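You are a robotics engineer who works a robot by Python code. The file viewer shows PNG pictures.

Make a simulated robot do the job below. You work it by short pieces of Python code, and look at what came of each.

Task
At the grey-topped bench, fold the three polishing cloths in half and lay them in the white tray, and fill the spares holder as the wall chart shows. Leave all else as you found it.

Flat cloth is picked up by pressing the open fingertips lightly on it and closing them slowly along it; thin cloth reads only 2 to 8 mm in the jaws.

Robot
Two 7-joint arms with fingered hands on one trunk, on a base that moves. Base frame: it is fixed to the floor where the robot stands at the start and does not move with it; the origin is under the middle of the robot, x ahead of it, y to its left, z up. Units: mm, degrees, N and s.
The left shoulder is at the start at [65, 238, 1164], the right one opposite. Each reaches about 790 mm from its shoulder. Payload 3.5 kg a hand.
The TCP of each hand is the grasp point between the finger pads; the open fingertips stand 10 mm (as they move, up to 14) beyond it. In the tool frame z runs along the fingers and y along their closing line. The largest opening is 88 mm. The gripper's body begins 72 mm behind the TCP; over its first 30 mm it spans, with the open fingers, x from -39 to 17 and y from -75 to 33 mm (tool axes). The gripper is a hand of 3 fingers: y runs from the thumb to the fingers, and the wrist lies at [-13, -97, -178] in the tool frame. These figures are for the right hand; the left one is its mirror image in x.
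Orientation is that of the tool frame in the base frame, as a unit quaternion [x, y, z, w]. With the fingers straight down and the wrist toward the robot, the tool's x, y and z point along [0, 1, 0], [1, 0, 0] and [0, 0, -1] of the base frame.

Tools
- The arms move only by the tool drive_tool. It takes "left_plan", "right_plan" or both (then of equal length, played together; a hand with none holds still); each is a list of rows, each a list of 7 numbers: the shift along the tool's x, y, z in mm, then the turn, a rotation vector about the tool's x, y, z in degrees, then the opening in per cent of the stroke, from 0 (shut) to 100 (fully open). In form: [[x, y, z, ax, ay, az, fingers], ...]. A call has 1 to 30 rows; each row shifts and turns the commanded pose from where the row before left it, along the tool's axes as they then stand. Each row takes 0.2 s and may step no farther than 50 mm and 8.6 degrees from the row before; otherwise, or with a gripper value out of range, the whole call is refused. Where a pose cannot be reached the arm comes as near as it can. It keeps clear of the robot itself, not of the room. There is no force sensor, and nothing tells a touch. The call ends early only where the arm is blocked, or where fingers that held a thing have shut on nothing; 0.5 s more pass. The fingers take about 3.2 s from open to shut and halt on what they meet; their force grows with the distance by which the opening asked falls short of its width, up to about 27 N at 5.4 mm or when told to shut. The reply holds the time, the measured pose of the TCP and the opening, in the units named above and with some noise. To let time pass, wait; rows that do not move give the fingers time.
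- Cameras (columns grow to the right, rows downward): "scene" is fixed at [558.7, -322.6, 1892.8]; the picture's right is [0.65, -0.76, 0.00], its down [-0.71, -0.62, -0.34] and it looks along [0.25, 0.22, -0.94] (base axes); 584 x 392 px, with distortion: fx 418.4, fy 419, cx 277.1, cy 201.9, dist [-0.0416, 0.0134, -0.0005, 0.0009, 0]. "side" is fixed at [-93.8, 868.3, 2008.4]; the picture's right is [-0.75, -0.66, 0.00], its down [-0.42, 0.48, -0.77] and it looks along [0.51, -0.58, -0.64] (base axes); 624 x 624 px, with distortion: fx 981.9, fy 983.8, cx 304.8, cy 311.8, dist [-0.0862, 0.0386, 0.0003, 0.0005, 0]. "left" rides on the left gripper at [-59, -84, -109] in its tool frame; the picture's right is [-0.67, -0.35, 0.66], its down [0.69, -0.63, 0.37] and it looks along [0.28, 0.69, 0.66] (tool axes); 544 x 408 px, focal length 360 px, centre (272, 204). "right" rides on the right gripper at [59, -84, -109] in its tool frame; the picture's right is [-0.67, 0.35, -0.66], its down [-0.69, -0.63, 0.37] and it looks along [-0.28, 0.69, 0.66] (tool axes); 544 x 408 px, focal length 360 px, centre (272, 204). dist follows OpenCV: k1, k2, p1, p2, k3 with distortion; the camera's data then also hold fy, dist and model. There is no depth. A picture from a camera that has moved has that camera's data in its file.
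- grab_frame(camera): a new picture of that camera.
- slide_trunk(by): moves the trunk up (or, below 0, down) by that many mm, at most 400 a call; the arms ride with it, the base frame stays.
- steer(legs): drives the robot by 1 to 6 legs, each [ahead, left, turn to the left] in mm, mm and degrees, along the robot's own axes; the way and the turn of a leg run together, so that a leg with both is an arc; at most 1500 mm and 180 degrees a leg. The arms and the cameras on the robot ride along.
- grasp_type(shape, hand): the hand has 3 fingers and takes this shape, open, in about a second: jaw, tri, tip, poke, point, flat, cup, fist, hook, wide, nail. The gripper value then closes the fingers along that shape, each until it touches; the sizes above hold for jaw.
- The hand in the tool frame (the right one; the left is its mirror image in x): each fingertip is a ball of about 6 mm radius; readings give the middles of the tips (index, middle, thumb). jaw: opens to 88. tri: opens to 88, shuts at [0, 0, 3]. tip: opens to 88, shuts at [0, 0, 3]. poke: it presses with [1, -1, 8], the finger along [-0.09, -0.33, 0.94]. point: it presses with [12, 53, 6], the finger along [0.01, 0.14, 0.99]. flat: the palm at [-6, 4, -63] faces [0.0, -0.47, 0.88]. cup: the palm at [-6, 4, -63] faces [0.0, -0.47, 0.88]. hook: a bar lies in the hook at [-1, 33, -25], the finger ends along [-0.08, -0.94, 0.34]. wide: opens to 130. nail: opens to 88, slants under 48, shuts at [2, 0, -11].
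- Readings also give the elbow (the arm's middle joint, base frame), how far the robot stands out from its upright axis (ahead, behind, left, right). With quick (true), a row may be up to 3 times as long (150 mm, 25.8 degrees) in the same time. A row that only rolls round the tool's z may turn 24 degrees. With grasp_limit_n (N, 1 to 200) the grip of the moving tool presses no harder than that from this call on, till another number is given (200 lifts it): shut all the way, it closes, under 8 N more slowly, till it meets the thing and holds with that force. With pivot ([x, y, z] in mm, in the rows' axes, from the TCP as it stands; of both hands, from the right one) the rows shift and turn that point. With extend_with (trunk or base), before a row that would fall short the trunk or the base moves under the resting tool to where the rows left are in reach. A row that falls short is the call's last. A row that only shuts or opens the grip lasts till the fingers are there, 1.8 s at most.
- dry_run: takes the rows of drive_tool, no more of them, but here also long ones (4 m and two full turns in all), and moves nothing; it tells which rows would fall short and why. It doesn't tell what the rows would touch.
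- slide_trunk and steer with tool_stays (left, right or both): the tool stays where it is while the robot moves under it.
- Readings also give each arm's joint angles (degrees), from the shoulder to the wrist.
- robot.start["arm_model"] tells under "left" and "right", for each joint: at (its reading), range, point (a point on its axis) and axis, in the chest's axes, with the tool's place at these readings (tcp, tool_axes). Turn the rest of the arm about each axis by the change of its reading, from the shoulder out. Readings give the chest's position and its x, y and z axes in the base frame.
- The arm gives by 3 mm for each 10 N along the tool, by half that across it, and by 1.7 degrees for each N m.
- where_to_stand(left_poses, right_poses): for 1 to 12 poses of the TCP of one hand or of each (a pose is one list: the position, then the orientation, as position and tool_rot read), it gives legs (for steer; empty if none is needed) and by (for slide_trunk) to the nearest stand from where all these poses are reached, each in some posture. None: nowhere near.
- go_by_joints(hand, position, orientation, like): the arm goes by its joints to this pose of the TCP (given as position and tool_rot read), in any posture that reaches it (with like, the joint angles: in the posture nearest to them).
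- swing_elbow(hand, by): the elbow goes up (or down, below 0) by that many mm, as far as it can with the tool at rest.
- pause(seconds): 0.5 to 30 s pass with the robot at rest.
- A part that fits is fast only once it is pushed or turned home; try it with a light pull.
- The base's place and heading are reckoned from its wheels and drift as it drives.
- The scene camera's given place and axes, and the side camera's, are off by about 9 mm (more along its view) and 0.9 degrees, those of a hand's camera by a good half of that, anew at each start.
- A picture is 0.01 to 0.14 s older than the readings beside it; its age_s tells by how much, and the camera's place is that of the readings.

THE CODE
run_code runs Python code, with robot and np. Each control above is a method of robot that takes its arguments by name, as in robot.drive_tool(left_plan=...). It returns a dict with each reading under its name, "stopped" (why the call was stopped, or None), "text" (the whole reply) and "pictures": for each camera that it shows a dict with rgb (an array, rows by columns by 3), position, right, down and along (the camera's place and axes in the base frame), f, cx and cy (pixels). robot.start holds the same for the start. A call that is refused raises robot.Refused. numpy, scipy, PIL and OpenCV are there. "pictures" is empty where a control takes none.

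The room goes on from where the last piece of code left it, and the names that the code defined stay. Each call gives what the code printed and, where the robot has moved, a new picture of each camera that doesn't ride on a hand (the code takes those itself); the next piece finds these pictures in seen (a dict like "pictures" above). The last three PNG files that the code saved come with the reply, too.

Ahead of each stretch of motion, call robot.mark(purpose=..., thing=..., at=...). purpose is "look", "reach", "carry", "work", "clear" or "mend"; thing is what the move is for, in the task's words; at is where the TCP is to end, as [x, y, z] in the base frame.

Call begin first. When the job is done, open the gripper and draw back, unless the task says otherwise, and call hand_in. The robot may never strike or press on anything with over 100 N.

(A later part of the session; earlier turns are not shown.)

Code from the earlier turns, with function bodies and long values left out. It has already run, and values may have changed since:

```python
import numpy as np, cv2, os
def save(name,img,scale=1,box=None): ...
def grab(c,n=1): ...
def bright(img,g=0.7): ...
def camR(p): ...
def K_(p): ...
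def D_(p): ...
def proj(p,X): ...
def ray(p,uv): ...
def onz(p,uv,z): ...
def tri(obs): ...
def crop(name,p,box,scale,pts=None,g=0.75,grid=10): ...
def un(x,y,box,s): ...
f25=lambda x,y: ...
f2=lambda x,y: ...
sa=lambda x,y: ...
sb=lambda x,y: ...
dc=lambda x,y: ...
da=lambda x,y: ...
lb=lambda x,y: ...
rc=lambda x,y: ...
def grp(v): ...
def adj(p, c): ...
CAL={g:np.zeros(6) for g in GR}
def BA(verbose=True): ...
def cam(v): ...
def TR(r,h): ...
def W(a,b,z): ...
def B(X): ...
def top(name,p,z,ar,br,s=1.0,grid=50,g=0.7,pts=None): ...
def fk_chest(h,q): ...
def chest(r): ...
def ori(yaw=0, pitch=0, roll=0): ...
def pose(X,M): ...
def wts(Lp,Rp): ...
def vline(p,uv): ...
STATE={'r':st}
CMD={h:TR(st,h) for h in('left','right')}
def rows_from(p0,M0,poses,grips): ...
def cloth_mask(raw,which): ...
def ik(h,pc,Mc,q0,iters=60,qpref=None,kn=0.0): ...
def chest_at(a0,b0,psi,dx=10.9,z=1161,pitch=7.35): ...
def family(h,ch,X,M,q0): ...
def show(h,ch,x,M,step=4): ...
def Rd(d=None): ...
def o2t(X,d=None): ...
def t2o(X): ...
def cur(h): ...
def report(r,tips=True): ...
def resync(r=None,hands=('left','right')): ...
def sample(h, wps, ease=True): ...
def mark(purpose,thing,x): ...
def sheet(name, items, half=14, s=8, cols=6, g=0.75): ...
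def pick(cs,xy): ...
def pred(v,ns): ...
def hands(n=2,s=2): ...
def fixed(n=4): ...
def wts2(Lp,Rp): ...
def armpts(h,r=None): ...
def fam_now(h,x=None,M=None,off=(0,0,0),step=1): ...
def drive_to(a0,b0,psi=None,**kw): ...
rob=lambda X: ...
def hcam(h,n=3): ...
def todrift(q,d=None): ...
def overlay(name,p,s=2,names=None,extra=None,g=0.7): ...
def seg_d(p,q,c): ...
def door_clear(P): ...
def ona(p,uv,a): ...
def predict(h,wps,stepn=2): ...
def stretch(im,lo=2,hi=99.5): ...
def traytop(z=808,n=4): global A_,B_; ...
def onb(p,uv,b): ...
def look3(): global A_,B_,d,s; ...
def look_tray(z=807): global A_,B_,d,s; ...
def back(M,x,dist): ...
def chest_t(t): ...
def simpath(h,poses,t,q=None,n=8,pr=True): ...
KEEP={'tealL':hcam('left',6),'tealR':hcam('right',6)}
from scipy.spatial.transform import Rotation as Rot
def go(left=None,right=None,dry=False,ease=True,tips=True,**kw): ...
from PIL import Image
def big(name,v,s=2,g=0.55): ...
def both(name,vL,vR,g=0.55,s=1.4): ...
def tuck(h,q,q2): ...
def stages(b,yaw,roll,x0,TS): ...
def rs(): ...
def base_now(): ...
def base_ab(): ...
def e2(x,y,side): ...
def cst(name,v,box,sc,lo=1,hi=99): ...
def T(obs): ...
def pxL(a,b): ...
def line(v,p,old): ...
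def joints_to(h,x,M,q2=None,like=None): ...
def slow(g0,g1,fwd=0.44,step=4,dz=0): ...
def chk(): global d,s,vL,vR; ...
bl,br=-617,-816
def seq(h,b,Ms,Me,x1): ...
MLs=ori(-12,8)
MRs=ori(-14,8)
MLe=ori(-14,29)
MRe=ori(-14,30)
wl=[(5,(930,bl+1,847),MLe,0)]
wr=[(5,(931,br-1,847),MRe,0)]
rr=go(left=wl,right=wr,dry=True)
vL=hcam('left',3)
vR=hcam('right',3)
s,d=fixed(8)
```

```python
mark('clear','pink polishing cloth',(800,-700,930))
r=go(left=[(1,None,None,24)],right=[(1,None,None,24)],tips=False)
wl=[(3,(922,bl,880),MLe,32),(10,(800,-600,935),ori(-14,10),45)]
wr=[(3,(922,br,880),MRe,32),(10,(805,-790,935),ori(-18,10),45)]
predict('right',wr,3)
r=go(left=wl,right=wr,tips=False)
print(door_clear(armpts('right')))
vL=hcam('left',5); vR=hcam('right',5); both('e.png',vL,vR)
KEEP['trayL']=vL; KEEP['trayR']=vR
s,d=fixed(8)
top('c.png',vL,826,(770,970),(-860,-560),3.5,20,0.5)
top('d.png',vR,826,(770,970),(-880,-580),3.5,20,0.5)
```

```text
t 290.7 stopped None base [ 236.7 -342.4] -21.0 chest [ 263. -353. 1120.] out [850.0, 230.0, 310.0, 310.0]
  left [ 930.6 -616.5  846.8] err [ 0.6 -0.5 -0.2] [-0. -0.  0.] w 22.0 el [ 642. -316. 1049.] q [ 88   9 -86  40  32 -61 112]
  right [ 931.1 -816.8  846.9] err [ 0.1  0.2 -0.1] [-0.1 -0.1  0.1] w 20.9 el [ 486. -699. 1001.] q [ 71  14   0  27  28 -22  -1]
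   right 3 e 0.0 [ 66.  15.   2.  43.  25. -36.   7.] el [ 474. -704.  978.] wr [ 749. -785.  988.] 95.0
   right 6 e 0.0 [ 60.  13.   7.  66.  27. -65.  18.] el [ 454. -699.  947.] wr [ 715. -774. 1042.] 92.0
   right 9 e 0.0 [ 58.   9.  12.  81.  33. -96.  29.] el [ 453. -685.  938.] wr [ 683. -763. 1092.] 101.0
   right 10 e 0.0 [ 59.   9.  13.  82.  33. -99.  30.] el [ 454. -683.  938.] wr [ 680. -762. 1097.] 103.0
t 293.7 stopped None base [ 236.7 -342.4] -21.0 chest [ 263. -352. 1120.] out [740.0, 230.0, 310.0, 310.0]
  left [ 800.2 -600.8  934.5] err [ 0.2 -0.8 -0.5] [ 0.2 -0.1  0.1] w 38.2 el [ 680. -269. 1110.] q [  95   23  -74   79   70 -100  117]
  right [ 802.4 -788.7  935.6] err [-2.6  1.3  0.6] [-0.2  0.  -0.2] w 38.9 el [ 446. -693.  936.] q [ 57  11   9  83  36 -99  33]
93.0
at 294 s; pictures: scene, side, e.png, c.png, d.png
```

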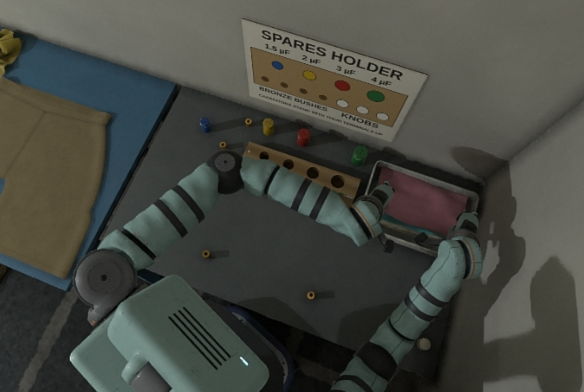

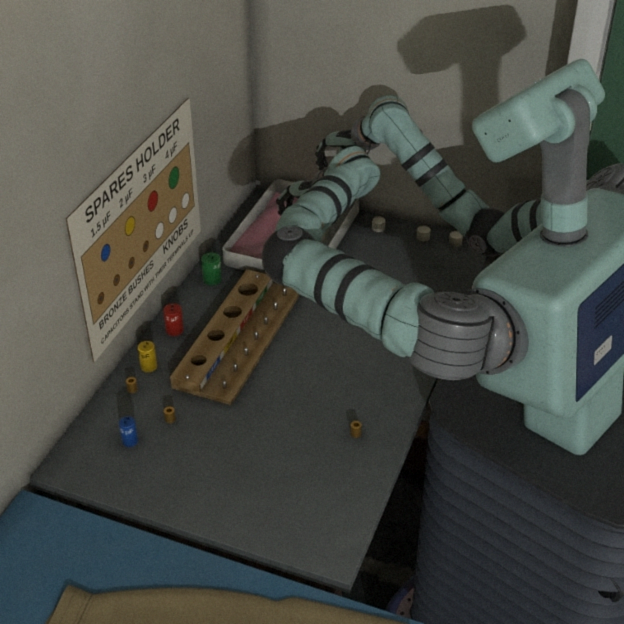

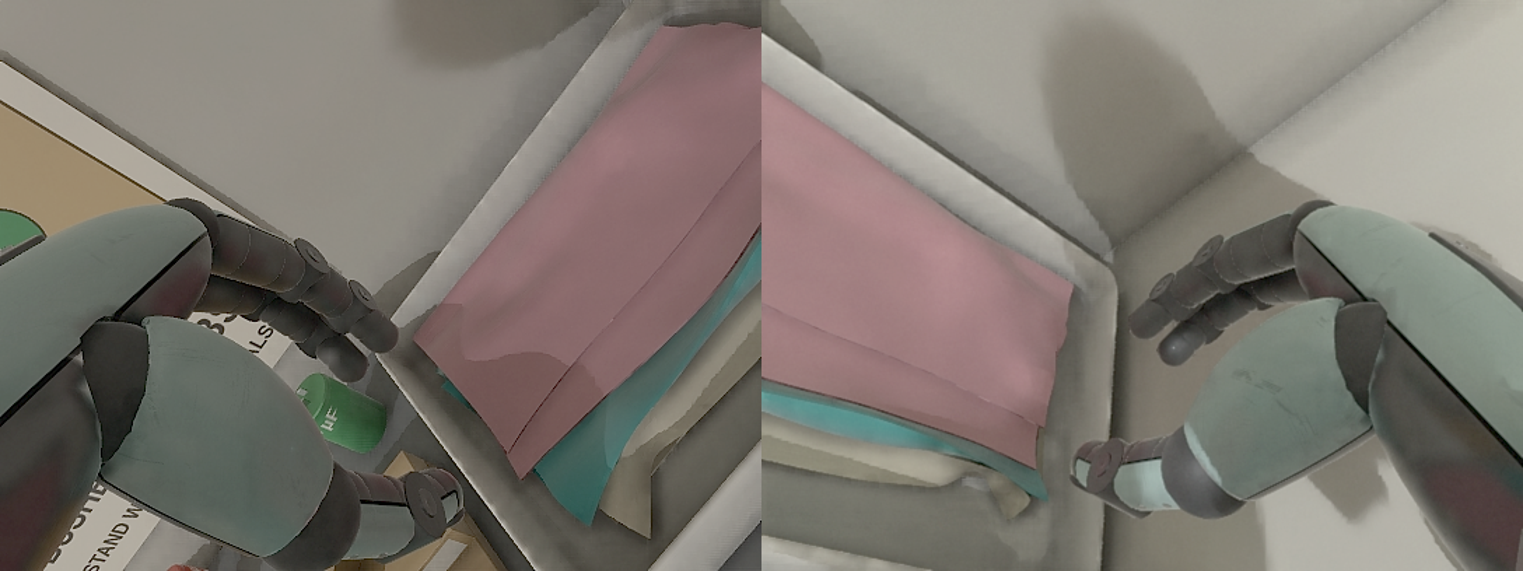

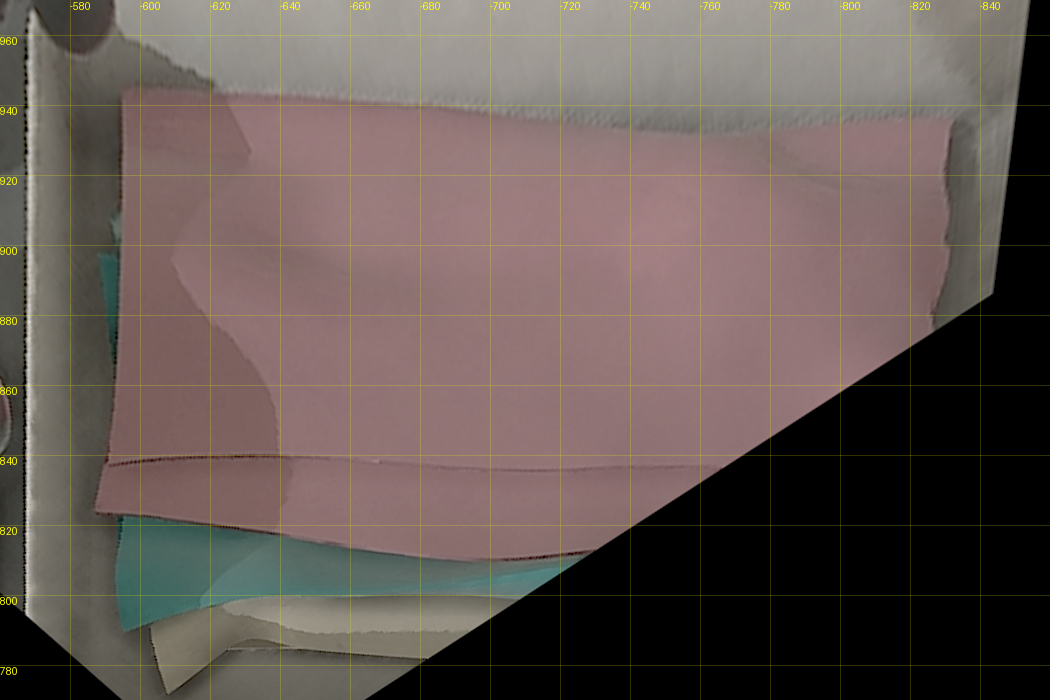

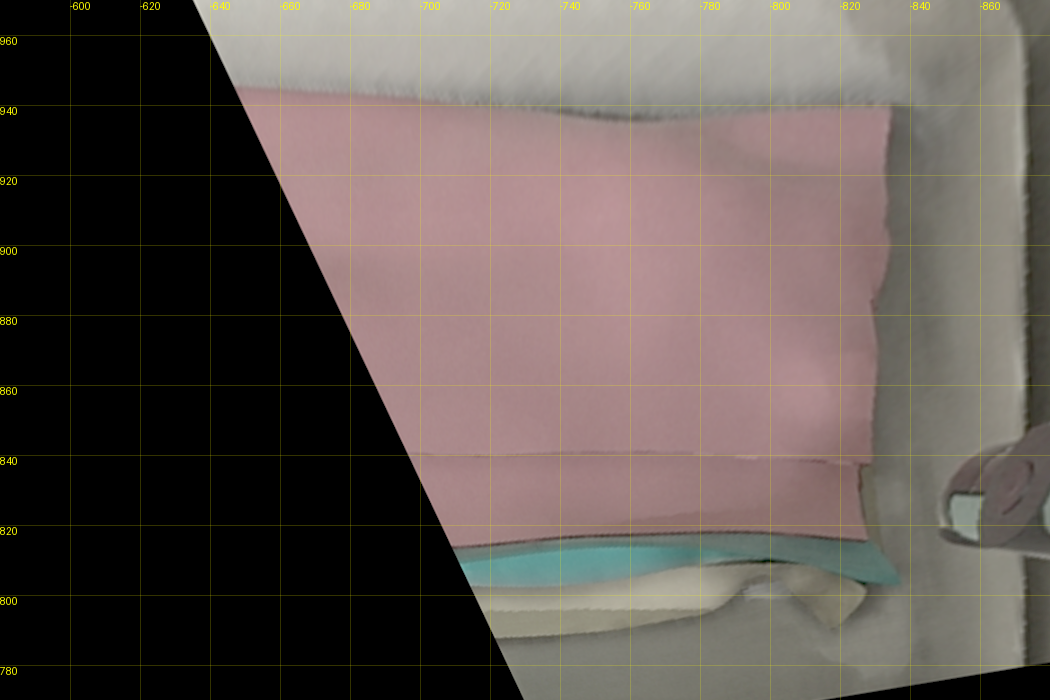

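```python
AM=robot.start['arm_model']; print(AM['right']['range'], AM['left']['range'])
def Rz(d): return Rot.from_euler('z',d,degrees=True).as_matrix()
def chest_at(a0,b0,psi):
    c,Cm=chest(STATE['r']); (a,b),ps=base_now()
    R=Rz(psi-ps); return W(a0,b0,0)+R@(c-W(a,b,0)), R@Cm
def solve(h,ch,x,M,q0,q2=None):
    c,Cm=ch
    q,e,_=ik(h,Cm.T@(t2o(W(*x))-c),Cm.T@M,np.array(q0,float),80)
    if q2 is not None and e<1: q=tuck(h,q,q2)
    p,MM,pts,_=fk_chest(h,q); P=B(o2t(pts@Cm.T+c))
    e=np.linalg.norm(B(o2t(Cm@p+c))-np.array(x))
    rg=np.array(AM[h]['range']); m=min((q-rg[:,0]).min(),(rg[:,1]-q).min())
    return q,e,P,m
q0=[42,11,24,91,50,-108,12]
for st in ((170,-230,-21),(200,-200,-21),(200,-150,-21),(230,-200,-21),(235,-150,-21),(235,-200,-10)):
    ch=chest_at(*st); print(st)
    for yaw in (-25,-40):
        for q2 in (8,18):
            out=[]
            for x in ((533,-825,815),(601,-819,815),(699,-817,815)):
                q,e,P,m=solve('right',ch,x,ori(yaw,0),q0,q2)
                out.append(f'e{e:.0f} dc{door_clear(P):.0f} m{m:.0f} el{P[3].round(0).astype(int).tolist()} q4 {q[3]:.0f}')
            print('  ',yaw,q2,' | '.join(out))
    q,e,P,m=solve('right',ch,(798,-433,825),ori(-10,0),q0); print('   pin5',round(e,1),q.round(0))
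```

```text
[[-66.0, 170.0], [-23.0, 147.0], [-147.0, 147.0], [2.0, 144.0], [-164.0, 164.0], [-164.0, 164.0], [-172.0, 172.0]] [[-66.0, 170.0], [-23.0, 147.0], [-147.0, 147.0], [2.0, 144.0], [-164.0, 164.0], [-164.0, 164.0], [-172.0, 172.0]]
(170, -230, -21)
   -25 8 e0 dc46 m31 el[303, -576, 869] q4 95 | e0 dc94 m31 el[340, -578, 895] q4 82 | e0 dc155 m31 el[408, -580, 973] q4 52
   -25 18 e0 dc27 m41 el[258, -615, 864] q4 94 | e0 dc68 m41 el[302, -619, 889] q4 81 | e0 dc118 m41 el[375, -621, 956] q4 52
   -40 8 e0 dc60 m31 el[292, -572, 861] q4 97 | e0 dc105 m31 el[332, -575, 887] q4 84 | e0 dc161 m31 el[401, -578, 960] q4 54
   -40 18 e0 dc44 m41 el[253, -612, 861] q4 97 | e0 dc80 m41 el[299, -616, 885] q4 83 | e0 dc125 m41 el[373, -618, 951] q4 54
   pin5 0.0 [ 66. -11.  -1.  53.  14. -82.  40.]
(200, -200, -21)
   -25 8 e0 dc59 m31 el[345, -550, 877] q4 94 | e0 dc112 m31 el[375, -552, 901] q4 82 | e0 dc182 m31 el[441, -552, 980] q4 55
   -25 18 e0 dc40 m41 el[288, -588, 866] q4 93 | e0 dc86 m41 el[328, -592, 888] q4 82 | e0 dc143 m41 el[398, -595, 950] q4 55
   -40 8 e0 dc71 m31 el[328, -546, 866] q4 97 | e0 dc122 m31 el[363, -548, 889] q4 85 | e0 dc186 m31 el[428, -551, 958] q4 58
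   -40 18 e0 dc55 m41 el[279, -584, 860] q4 96 | e0 dc98 m41 el[322, -589, 883] q4 84 | e0 dc150 m41 el[393, -592, 942] q4 57
   pin5 0.0 [ 58. -10.   0.  67.  17. -89.  37.]
(200, -150, -21)
   -25 8 e1 dc77 m31 el[433, -507, 969] q4 82 | e2 dc136 m31 el[447, -505, 991] q4 71 | e19 dc200 m34 el[456, -512, 1018] q4 51
   -25 18 e0 dc56 m41 el[332, -548, 895] q4 81 | e0 dc109 m41 el[367, -550, 922] q4 69 | e3 dc185 m36 el[443, -548, 1031] q4 38
   -40 8 e0 dc82 m31 el[384, -506, 910] q4 86 | e0 dc141 m31 el[411, -505, 939] q4 73 | e12 dc214 m33 el[460, -507, 1021] q4 50
   -40 18 e0 dc68 m41 el[316, -544, 883] q4 85 | e0 dc120 m41 el[354, -546, 909] q4 73 | e0 dc187 m38 el[428, -548, 998] q4 40
   pin5 0.0 [ 58.  -6.   3.  67.  21. -89.  32.]
(230, -200, -21)
   -25 8 e0 dc62 m31 el[360, -549, 868] q4 98 | e0 dc116 m31 el[388, -551, 887] q4 88 | e0 dc185 m31 el[447, -553, 945] q4 65
   -25 18 e0 dc43 m41 el[299, -585, 858] q4 98 | e0 dc90 m41 el[338, -590, 876] q4 88 | e0 dc147 m41 el[405, -594, 925] q4 65
   -40 8 e0 dc73 m31 el[342, -544, 857] q4 101 | e0 dc126 m31 el[375, -547, 876] q4 91 | e0 dc190 m31 el[436, -551, 930] q4 68
   -40 18 e0 dc58 m41 el[289, -581, 853] q4 101 | e0 dc102 m41 el[331, -586, 871] q4 91 | e0 dc153 m41 el[400, -591, 919] q4 67
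   pin5 0.0 [ 51. -12.  -1.  77.  17. -95.  37.]
(235, -150, -21)
   -25 8 e2 dc80 m31 el[459, -509, 957] q4 88 | e0 dc141 m31 el[473, -505, 976] q4 77 | e11 dc213 m33 el[489, -509, 1009] q4 58
   -25 18 e0 dc60 m41 el[348, -546, 883] q4 87 | e0 dc114 m41 el[380, -548, 904] q4 77 | e0 dc185 m41 el[445, -550, 972] q4 51
   -40 8 e0 dc85 m31 el[404, -505, 898] q4 91 | e0 dc145 m31 el[426, -505, 917] q4 81 | e3 dc227 m31 el[493, -502, 1012] q4 57
   -40 18 e0 dc71 m41 el[330, -542, 871] q4 91 | e0 dc124 m41 el[366, -545, 892] q4 80 | e0 dc189 m41 el[433, -548, 953] q4 55
   pin5 0.0 [ 51.  -8.   3.  79.  22. -96.  32.]
(235, -200, -10)
   -25 8 e3 dc82 m32 el[476, -520, 905] q4 105 | e0 dc142 m31 el[480, -517, 908] q4 97 | e3 dc229 m31 el[534, -506, 974] q4 80
   -25 18 e0 dc55 m40 el[338, -570, 847] q4 104 | e0 dc110 m41 el[379, -569, 861] q4 96 | e0 dc182 m41 el[449, -565, 901] q4 78
   -40 8 e0 dc85 m31 el[410, -522, 858] q4 108 | e0 dc145 m31 el[435, -520, 872] q4 100 | e0 dc227 m31 el[498, -512, 925] q4 82
   -40 18 e0 dc66 m36 el[318, -567, 841] q4 108 | e0 dc118 m41 el[365, -567, 854] q4 100 | e0 dc185 m41 el[438, -564, 892] q4 81
   pin5 0.0 [  42.   -8.    7.   93.   20. -104.   37.]
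at 294 s; pictures: none, as the robot has not moved
```

```python
s,d=fixed(8)
def gam(name,v,g=0.4,sc=2):
    im=(255*(np.asarray(v['rgb'],float)/255)**g).clip(0,255).astype(np.uint8)
    Image.fromarray(im).resize((im.shape[1]*sc,im.shape[0]*sc),Image.BICUBIC).save(name)
gam('a.png',robot.start['pictures']['scene']); gam('b.png',d)
gam('c.png',robot.start['pictures']['side'])
print([B(onz(s,p,800)).round(0) for p in ((0,265),(70,290),(98,252))])
print(robot.start['stands out'] if 'stands out' in robot.start else robot.start['text'][:1500])
```

```text
[array([328., 274., 800.]), array([339.,  62., 800.]), array([455.,  41., 800.])]
[520.0, 230.0, 460.0, 420.0]
at 294 s; pictures: a.png, b.png, c.png
```

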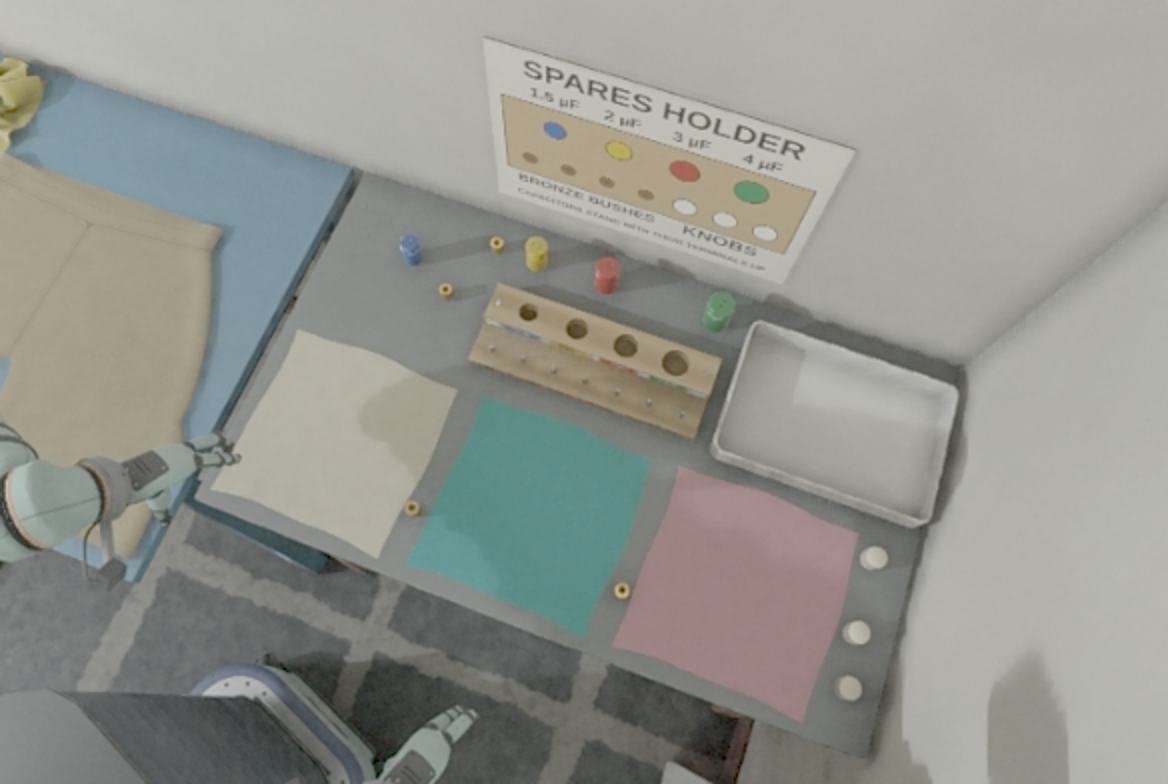

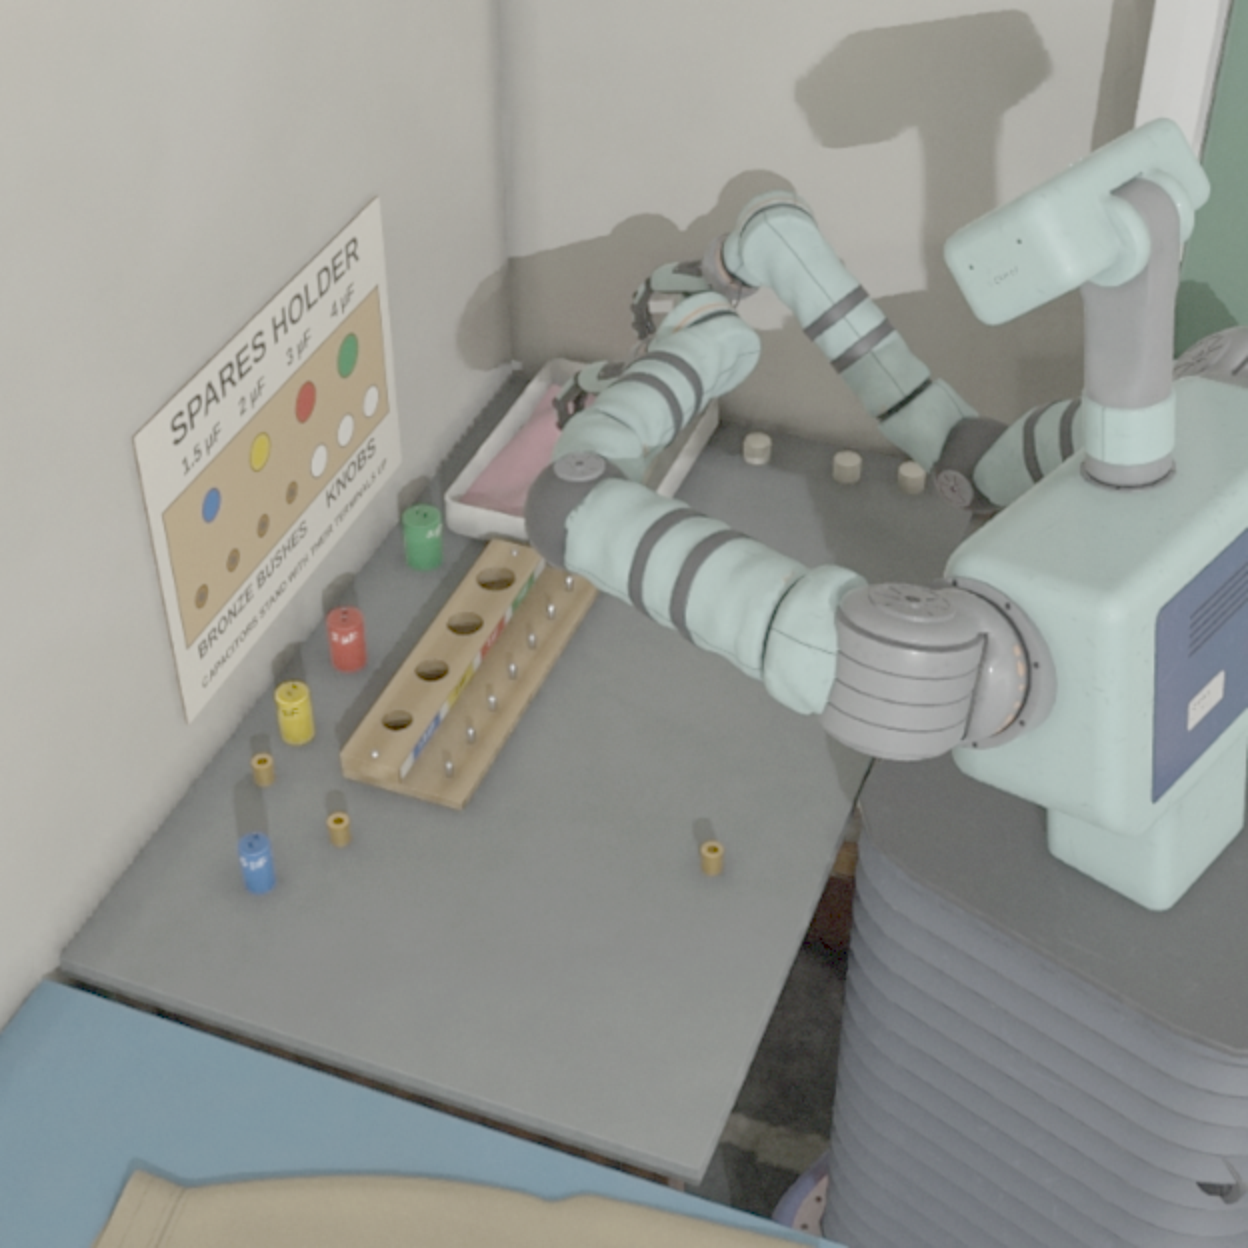

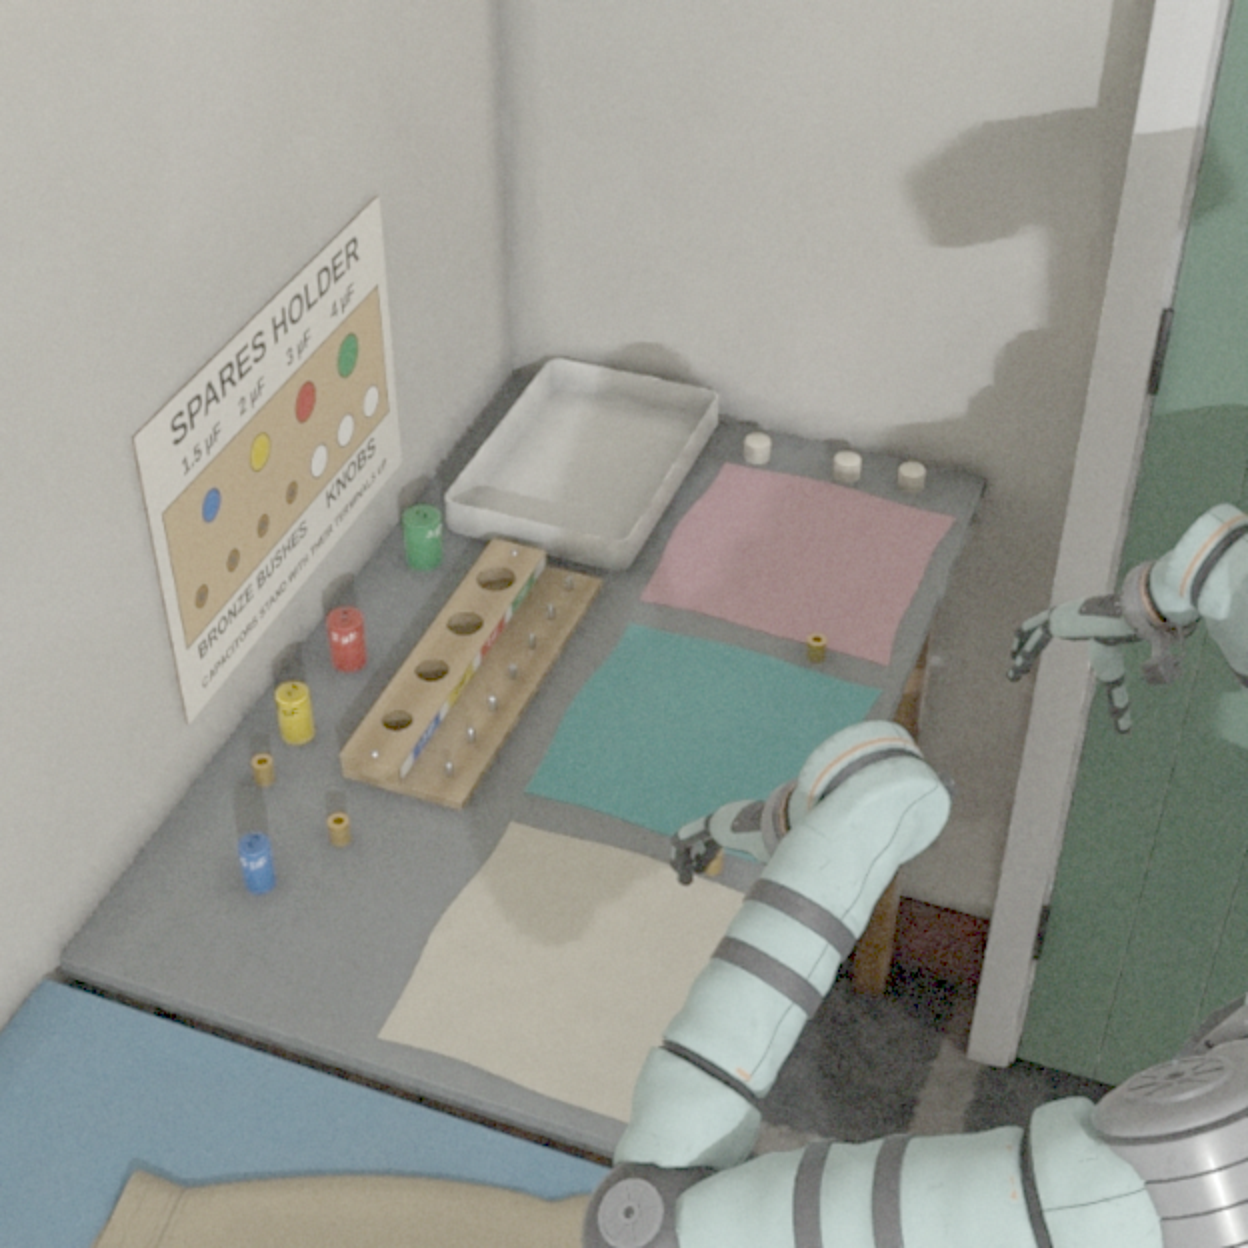

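```python
s0=dict(s); s0['rgb']=robot.start['pictures']['scene']['rgb']
print('blue leg foot',[B(onz(s0,p,0)).round(0) for p in ((160,286),(165,279))],'top',[B(onz(s0,p,z)).round(0) for p,z in (((95,251),750),((99,245),750))])
print('bench leg',[B(onz(s0,p,0)).round(0) for p in ((186,287),(178,285))])
print('right leg', B(onz(d,(436,496),0)).round(0), B(onz(s0,(368,360),0)).round(0))
for z in (150,200,250,300):
    print(z,[onz(s0,p,z).round(0).tolist() for p in ((97,345),(108,335),(123,331),(145,338),(165,358),(186,380))])
top('a.png',s0,0,(0,600),(-500,400),1.3,50,0.4)
```

```text
blue leg foot [array([454.,  98.,   0.]), array([491.,  90.,   0.])] top [array([456.,  75., 750.]), array([476.,  73., 750.])]
bench leg [array([492., -14.,   0.]), array([487.,  24.,   0.])]
right leg [ 501. -817.    0.] [ 483. -866.    0.]
150 [[73.0, 227.0, 150.0], [128.0, 222.0, 150.0], [179.0, 188.0, 150.0], [220.0, 102.0, 150.0], [221.0, -13.0, 150.0], [219.0, -132.0, 150.0]]
200 [[87.0, 211.0, 200.0], [140.0, 207.0, 200.0], [190.0, 174.0, 200.0], [230.0, 90.0, 200.0], [231.0, -22.0, 200.0], [229.0, -137.0, 200.0]]
250 [[100.0, 195.0, 250.0], [153.0, 191.0, 250.0], [201.0, 159.0, 250.0], [239.0, 77.0, 250.0], [240.0, -31.0, 250.0], [238.0, -143.0, 250.0]]
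300 [[114.0, 179.0, 300.0], [165.0, 175.0, 300.0], [212.0, 144.0, 300.0], [249.0, 65.0, 300.0], [250.0, -39.0, 300.0], [248.0, -148.0, 300.0]]
at 294 s; pictures: a.png
```

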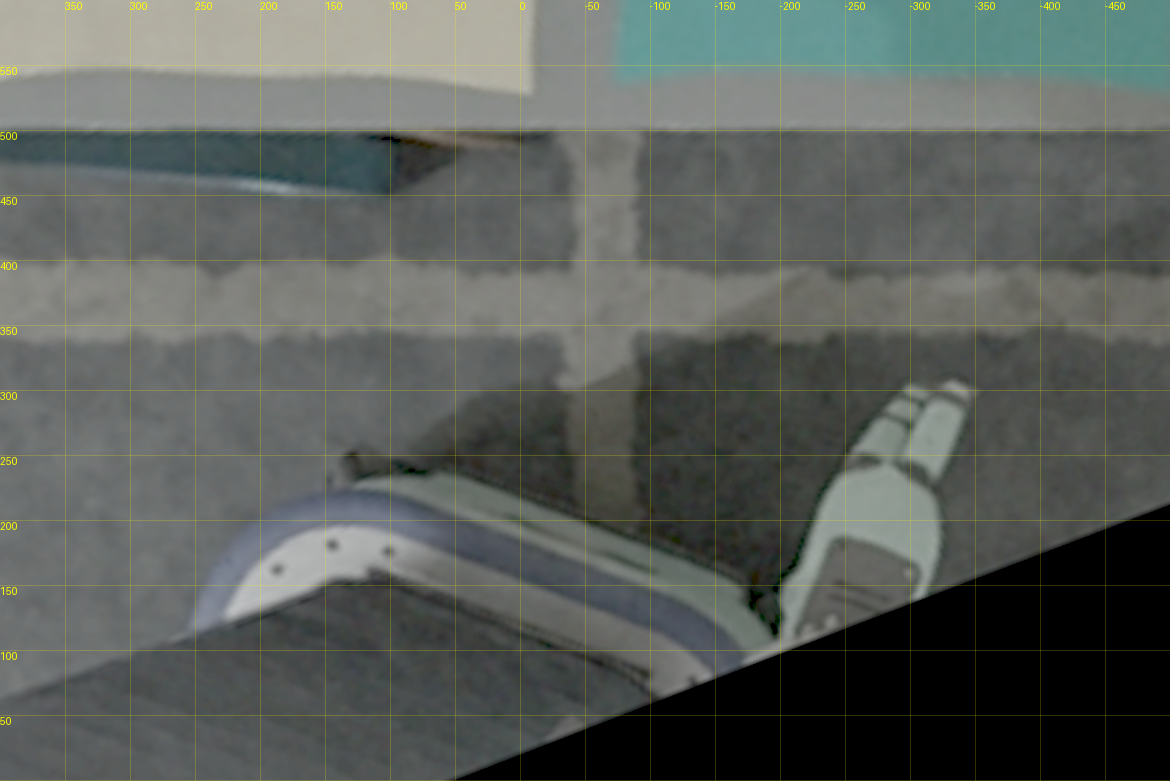

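```python
mark('reach','knob',(699,-817,850))
r=drive_to(215,-170); rs()
HV={}
def snap(name,h,n=6):
    v=hcam(h,n); v['hand']=h; v['tcp']=TR(STATE['r'],h); v['tips']=STATE['r'][h+'_fingertips']; v['cmd']=CMD[h]; v['stand']=STAND; HV[name]=v; return v
STAND='A'
vL=snap('A0L','left'); vR=snap('A0R','right'); big('a.png',vL); big('b.png',vR)
print(vL.keys(), CAL)
```

```text
t 295.8 stopped None base [ 217.3 -176.2] -20.9 chest [ 240. -184. 1120.] out [740.0, 260.0, 310.0, 310.0]
  left [ 778.4 -431.8  934.6] err [-2.7  1.1 -0.4] [ 0.2 -0.1  0.2] w 38.2 el [ 657. -100. 1110.] q [  95   23  -74   79   70 -100  117]
  right [ 781.4 -619.8  935.6] err [-5.   3.1  0.6] [ 0.1  0.1 -0.1] w 38.9 el [ 424. -525.  937.] q [ 58  11  10  83  36 -99  33]
dict_keys(['position', 'right', 'down', 'along', 'f', 'cx', 'cy', 'age_s', 'rgb', 'odo', 'hand', 'tcp', 'tips', 'cmd', 'stand']) {'scene': array([-1.49,  6.15,  2.4 ,  0.5 ,  0.52,  0.18]), 'side': array([-2.4 ,  1.1 , -0.14,  0.24,  0.37,  0.22]), 'left': array([ 0.35, -4.4 ,  5.1 , -0.16, -0.19,  0.09]), 'right': array([-1.28, -1.66, -6.99,  0.16,  0.18,  0.05])}
at 296 s; pictures: scene, side, a.png, b.png
```

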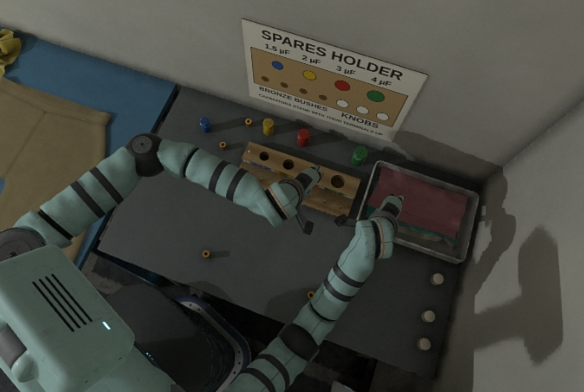

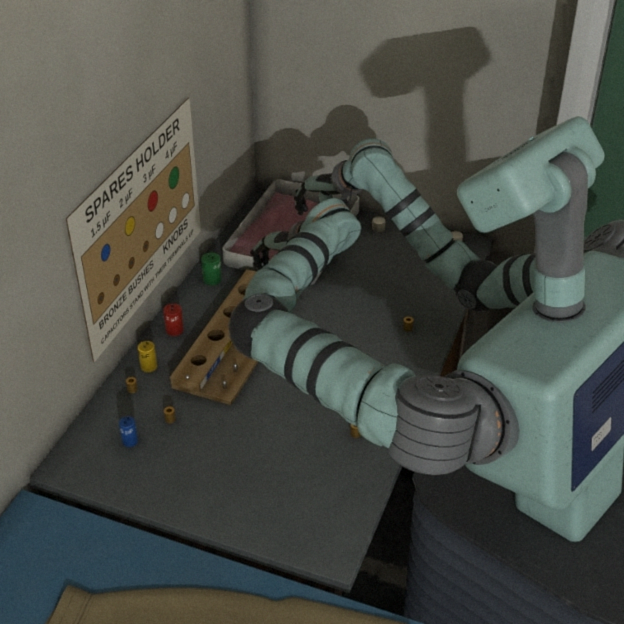

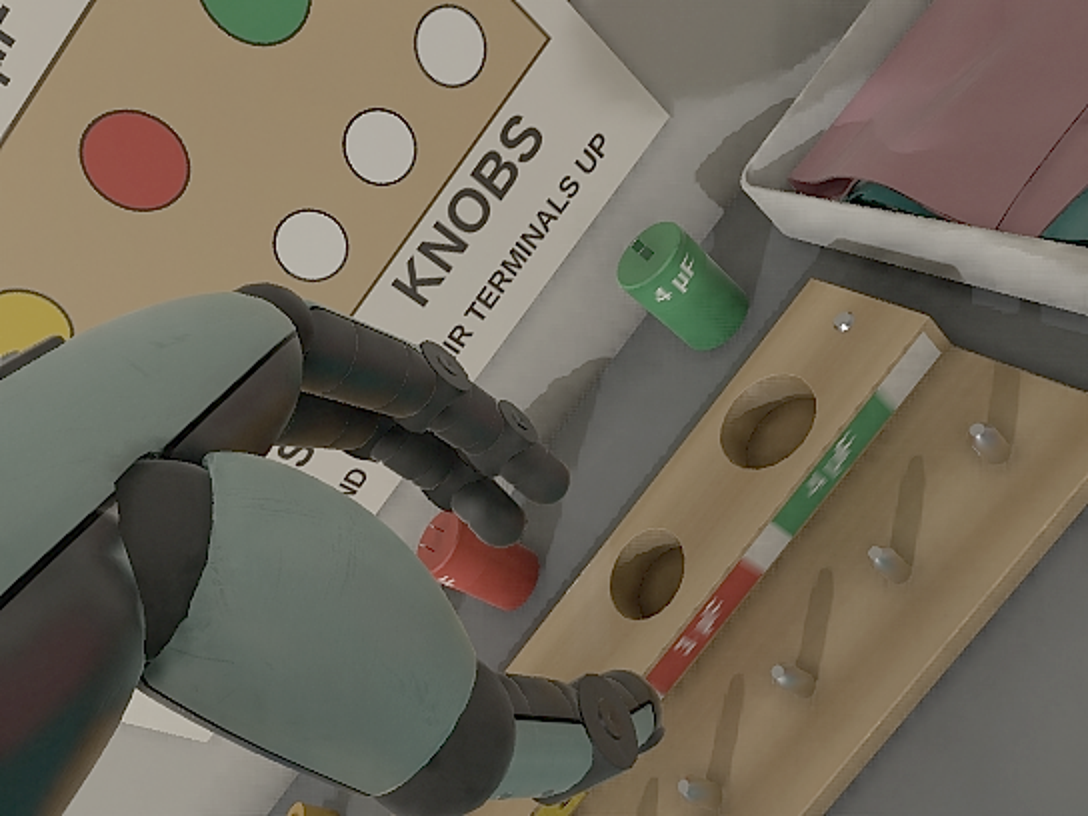

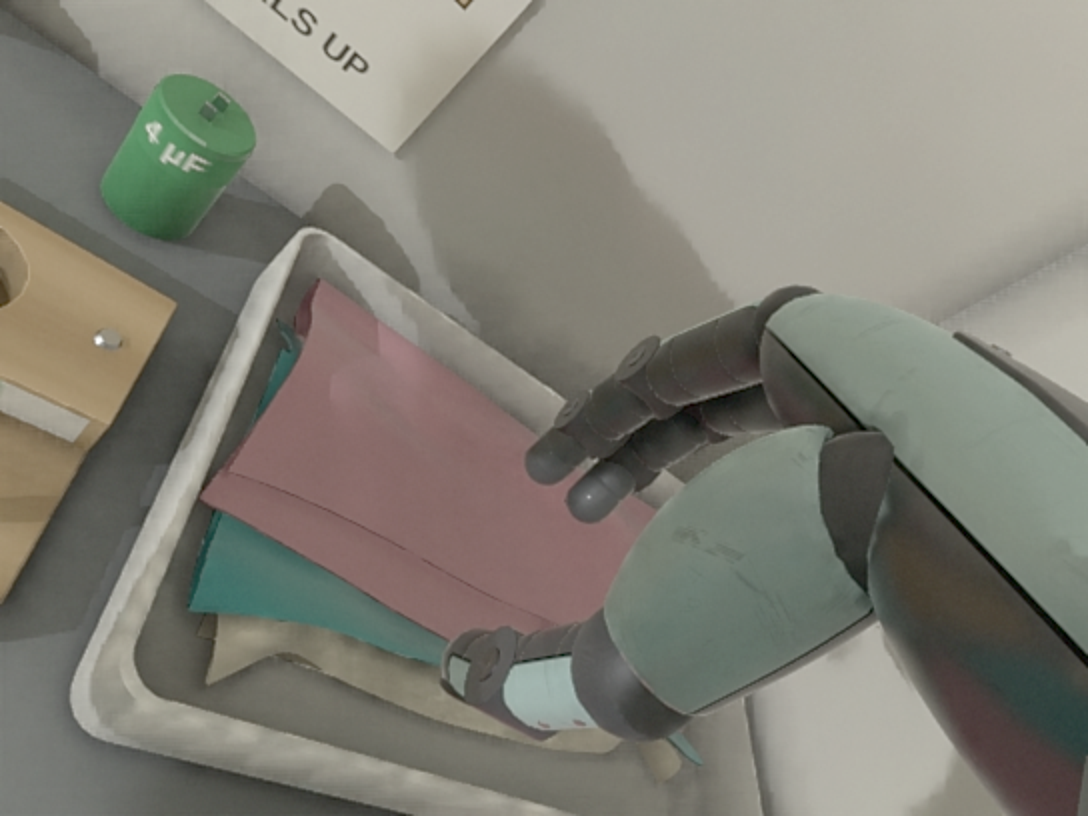

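```python
import cv2
from scipy.ndimage import map_coordinates, gaussian_filter
from PIL import ImageDraw
RB=np.column_stack([W(1,0,0)-W(0,0,0),W(0,1,0)-W(0,0,0),[0,0,1]]); OB=W(0,0,0); print(OB)
PAR={}; SIG={}; PRI={}
def par(n,v,s):
    PAR[n]=float(v); PRI[n]=float(v); SIG[n]=s
for h in ('left','right'):
    for i in range(3): par(f'c{h}{i}',0,3.0); par(f'c{h}{i+3}',0,0.35)
par('zt',800,3); par('zs',810,3); par('zh',826,3); par('zp',829,3); par('zc',825,3); par('rp',4,1); par('rt',2.2,1)
OBJ={}
for i in range(7):
    par(f'p{i+1}a',799,4); par(f'p{i+1}b',-247-46.5*i,4)
    OBJ[f'p{i+1}']=dict(prof=[('rp','zs'),('rp','zc'),('rt','zp')],hull=True,circ=[2])
for i,(b,rr_) in enumerate(((-278,13.5),(-350,15),(-422,16.5),(-494,18.5))):
    par(f'h{i+1}a',861.5,4); par(f'h{i+1}b',b,4); par(f'h{i+1}r',rr_,2)
    OBJ[f'h{i+1}']=dict(prof=[(f'h{i+1}r','zh')],hull=False,circ=[0])
for n,a,b,zt_,rr_ in (('cB',895,-84,846,12.5),('cY',953,-256,849,14),('cR',954,-362,852,15.5),('cG',953,-527,855,17.5)):
    par(n+'a',a,4); par(n+'b',b,4); par(n+'r',rr_,2); par(n+'z',zt_,3)
    OBJ[n]=dict(prof=[(n+'r','zt'),(n+'r',n+'z')],hull=True,circ=[])
par('br',10,1.5); par('bz',820,3); par('bi',5,1); par('kr',14,1.5); par('kz',821,3)
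for n,a,b in (('b1',952,-194),('b2',857,-154),('b3',550,-236),('b4',547,-526)):
    par(n+'a',a,4); par(n+'b',b,4); OBJ[n]=dict(prof=[('br','zt'),('br','bz'),('bi','bz')],hull=True,circ=[2])
for n,a,b in (('k1',699,-817),('k2',601,-819),('k3',533,-825)):
    par(n+'a',a,4); par(n+'b',b,4); OBJ[n]=dict(prof=[('kr','zt'),('kr','kz')],hull=True,circ=[])
def vpar(name,v):
    if f'v{name}0' not in PAR:
        for i in range(3): par(f'v{name}{i}',0,0.4); par(f'v{name}{i+3}',0,0.08)
    st=v['stand']
    if f's{st}0' not in PAR:
        sg=1e-3 if st=='A' else 5
        par(f's{st}0',0,sg); par(f's{st}1',0,sg); par(f's{st}2',0,sg/12)
def campose(name,P=PAR,jit=True):
    v=HV[name]; h=v['hand']; st=v['stand']
    R=RB.T@np.column_stack([v['right'],v['down'],v['along']]); p=RB.T@(np.array(v['position'])-OB)
    g=lambda pre:np.array([P[f'{pre}{i}'] for i in range(6)])
    c=g('c'+h)+(g('v'+name) if jit else 0)
    p=p+R@c[:3]; R=R@Rot.from_rotvec(np.radians(c[3:])).as_matrix()
    S=Rz(P[f's{st}2']); o=np.array([800,-400,0.])
    return o+S@(p-o)+np.array([P[f's{st}0'],P[f's{st}1'],0]), S@R
def pj(cam,X):
    Y=(X-cam[0])@cam[1]
    return np.stack([360*Y[...,0]/Y[...,2]+272,360*Y[...,1]/Y[...,2]+204],-1)
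def opts(n,S,P=PAR):
    pr=OBJ[n]['prof']; rs_=np.array([P[x[0]] for x in pr]); zs=np.array([P[x[1]] for x in pr])
    i=S[:,0].astype(int); j=S[:,2].astype(int); t=S[:,4:5]
    f=lambda k,ph:np.stack([P[n+'a']+rs_[k]*np.cos(ph),P[n+'b']+rs_[k]*np.sin(ph),zs[k]],-1)
    return f(i,S[:,1])*(1-t)+f(j,S[:,3])*t
def contour(cam,n,step=1.5):
    O=OBJ[n]; ph=np.linspace(0,2*np.pi,180,endpoint=False); out=[]
    def walk(S,U):
        c=U.mean(0); acc=0
        for k in range(len(U)):
            k2=(k+1)%len(U); e=U[k2]-U[k]; L=np.linalg.norm(e)
            if L<1e-9: continue
            nn=np.array([e[1],-e[0]])/L
            if nn@(U[k]-c)<0: nn=-nn
            while acc<L:
                out.append([S[k,0],S[k,1],S[k2,0],S[k2,1],acc/L,nn[0],nn[1]]); acc+=step
            acc-=L
    mk=lambda ks:np.array([[k,p_,k,p_,0] for k in ks for p_ in ph])
    if O['hull']:
        S=mk(range(len(O['prof']))); U=pj(cam,opts(n,S)); idx=cv2.convexHull(U.astype(np.float32),returnPoints=False)[:,0]; walk(S[idx],U[idx])
    for k in O['circ']:
        S=mk([k]); walk(S,pj(cam,opts(n,S)))
    return np.array(out)
def show(name,objs=None,fn='a.png',sc=2,box=None,E=None):
    v=HV[name]; vpar(name,v); cam=campose(name)
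    x0,y0,x1,y1=box or (0,0,544,408)
    im=(255*(np.asarray(v['rgb'],float)[y0:y1,x0:x1]/255)**0.6).clip(0,255).astype(np.uint8)
    I=Image.fromarray(im).resize(((x1-x0)*sc,(y1-y0)*sc),Image.BICUBIC); D=ImageDraw.Draw(I)
    for n in objs or OBJ:
        if ((np.array([PAR[n+'a'],PAR[n+'b'],820])-cam[0])@cam[1])[2]<40: continue
        S=contour(cam,n); U=(pj(cam,opts(n,S))+0.5-[x0,y0])*sc
        for u in U: D.point(tuple(u),fill=(0,255,255))
        D.text(tuple(U.max(0)),n,fill='yellow')
        if E and (name,n) in E:
            for u in (E[name,n][1]+0.5-[x0,y0])*sc: D.point(tuple(u),fill=(255,0,0))
    if fn: I.save(fn)
    return I
for k in KEEP:
    v=dict(KEEP[k]); v['hand']='left' if 'L' in k[3:] else 'right'; v['stand']={'teal':'T','pk0L':'P','pk0R':'P','tray':'Y'}[k[:4]]; HV[k]=v
print({k:(v['hand'],v['stand']) for k,v in HV.items()})
show('A0L',fn='a.png'); show('tealL',fn='b.png'); show('tealR',fn='c.png')
```

```text
[0. 0. 0.]
{'A0L': ('left', 'A'), 'A0R': ('right', 'A'), 'tealL': ('left', 'T'), 'tealR': ('right', 'T'), 'tealL2': ('left', 'T'), 'tealR2': ('right', 'T'), 'pk0L': ('left', 'P'), 'pk0R': ('right', 'P'), 'trayL': ('left', 'Y'), 'trayR': ('right', 'Y')}
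at 296 s; pictures: a.png, b.png, c.png
```

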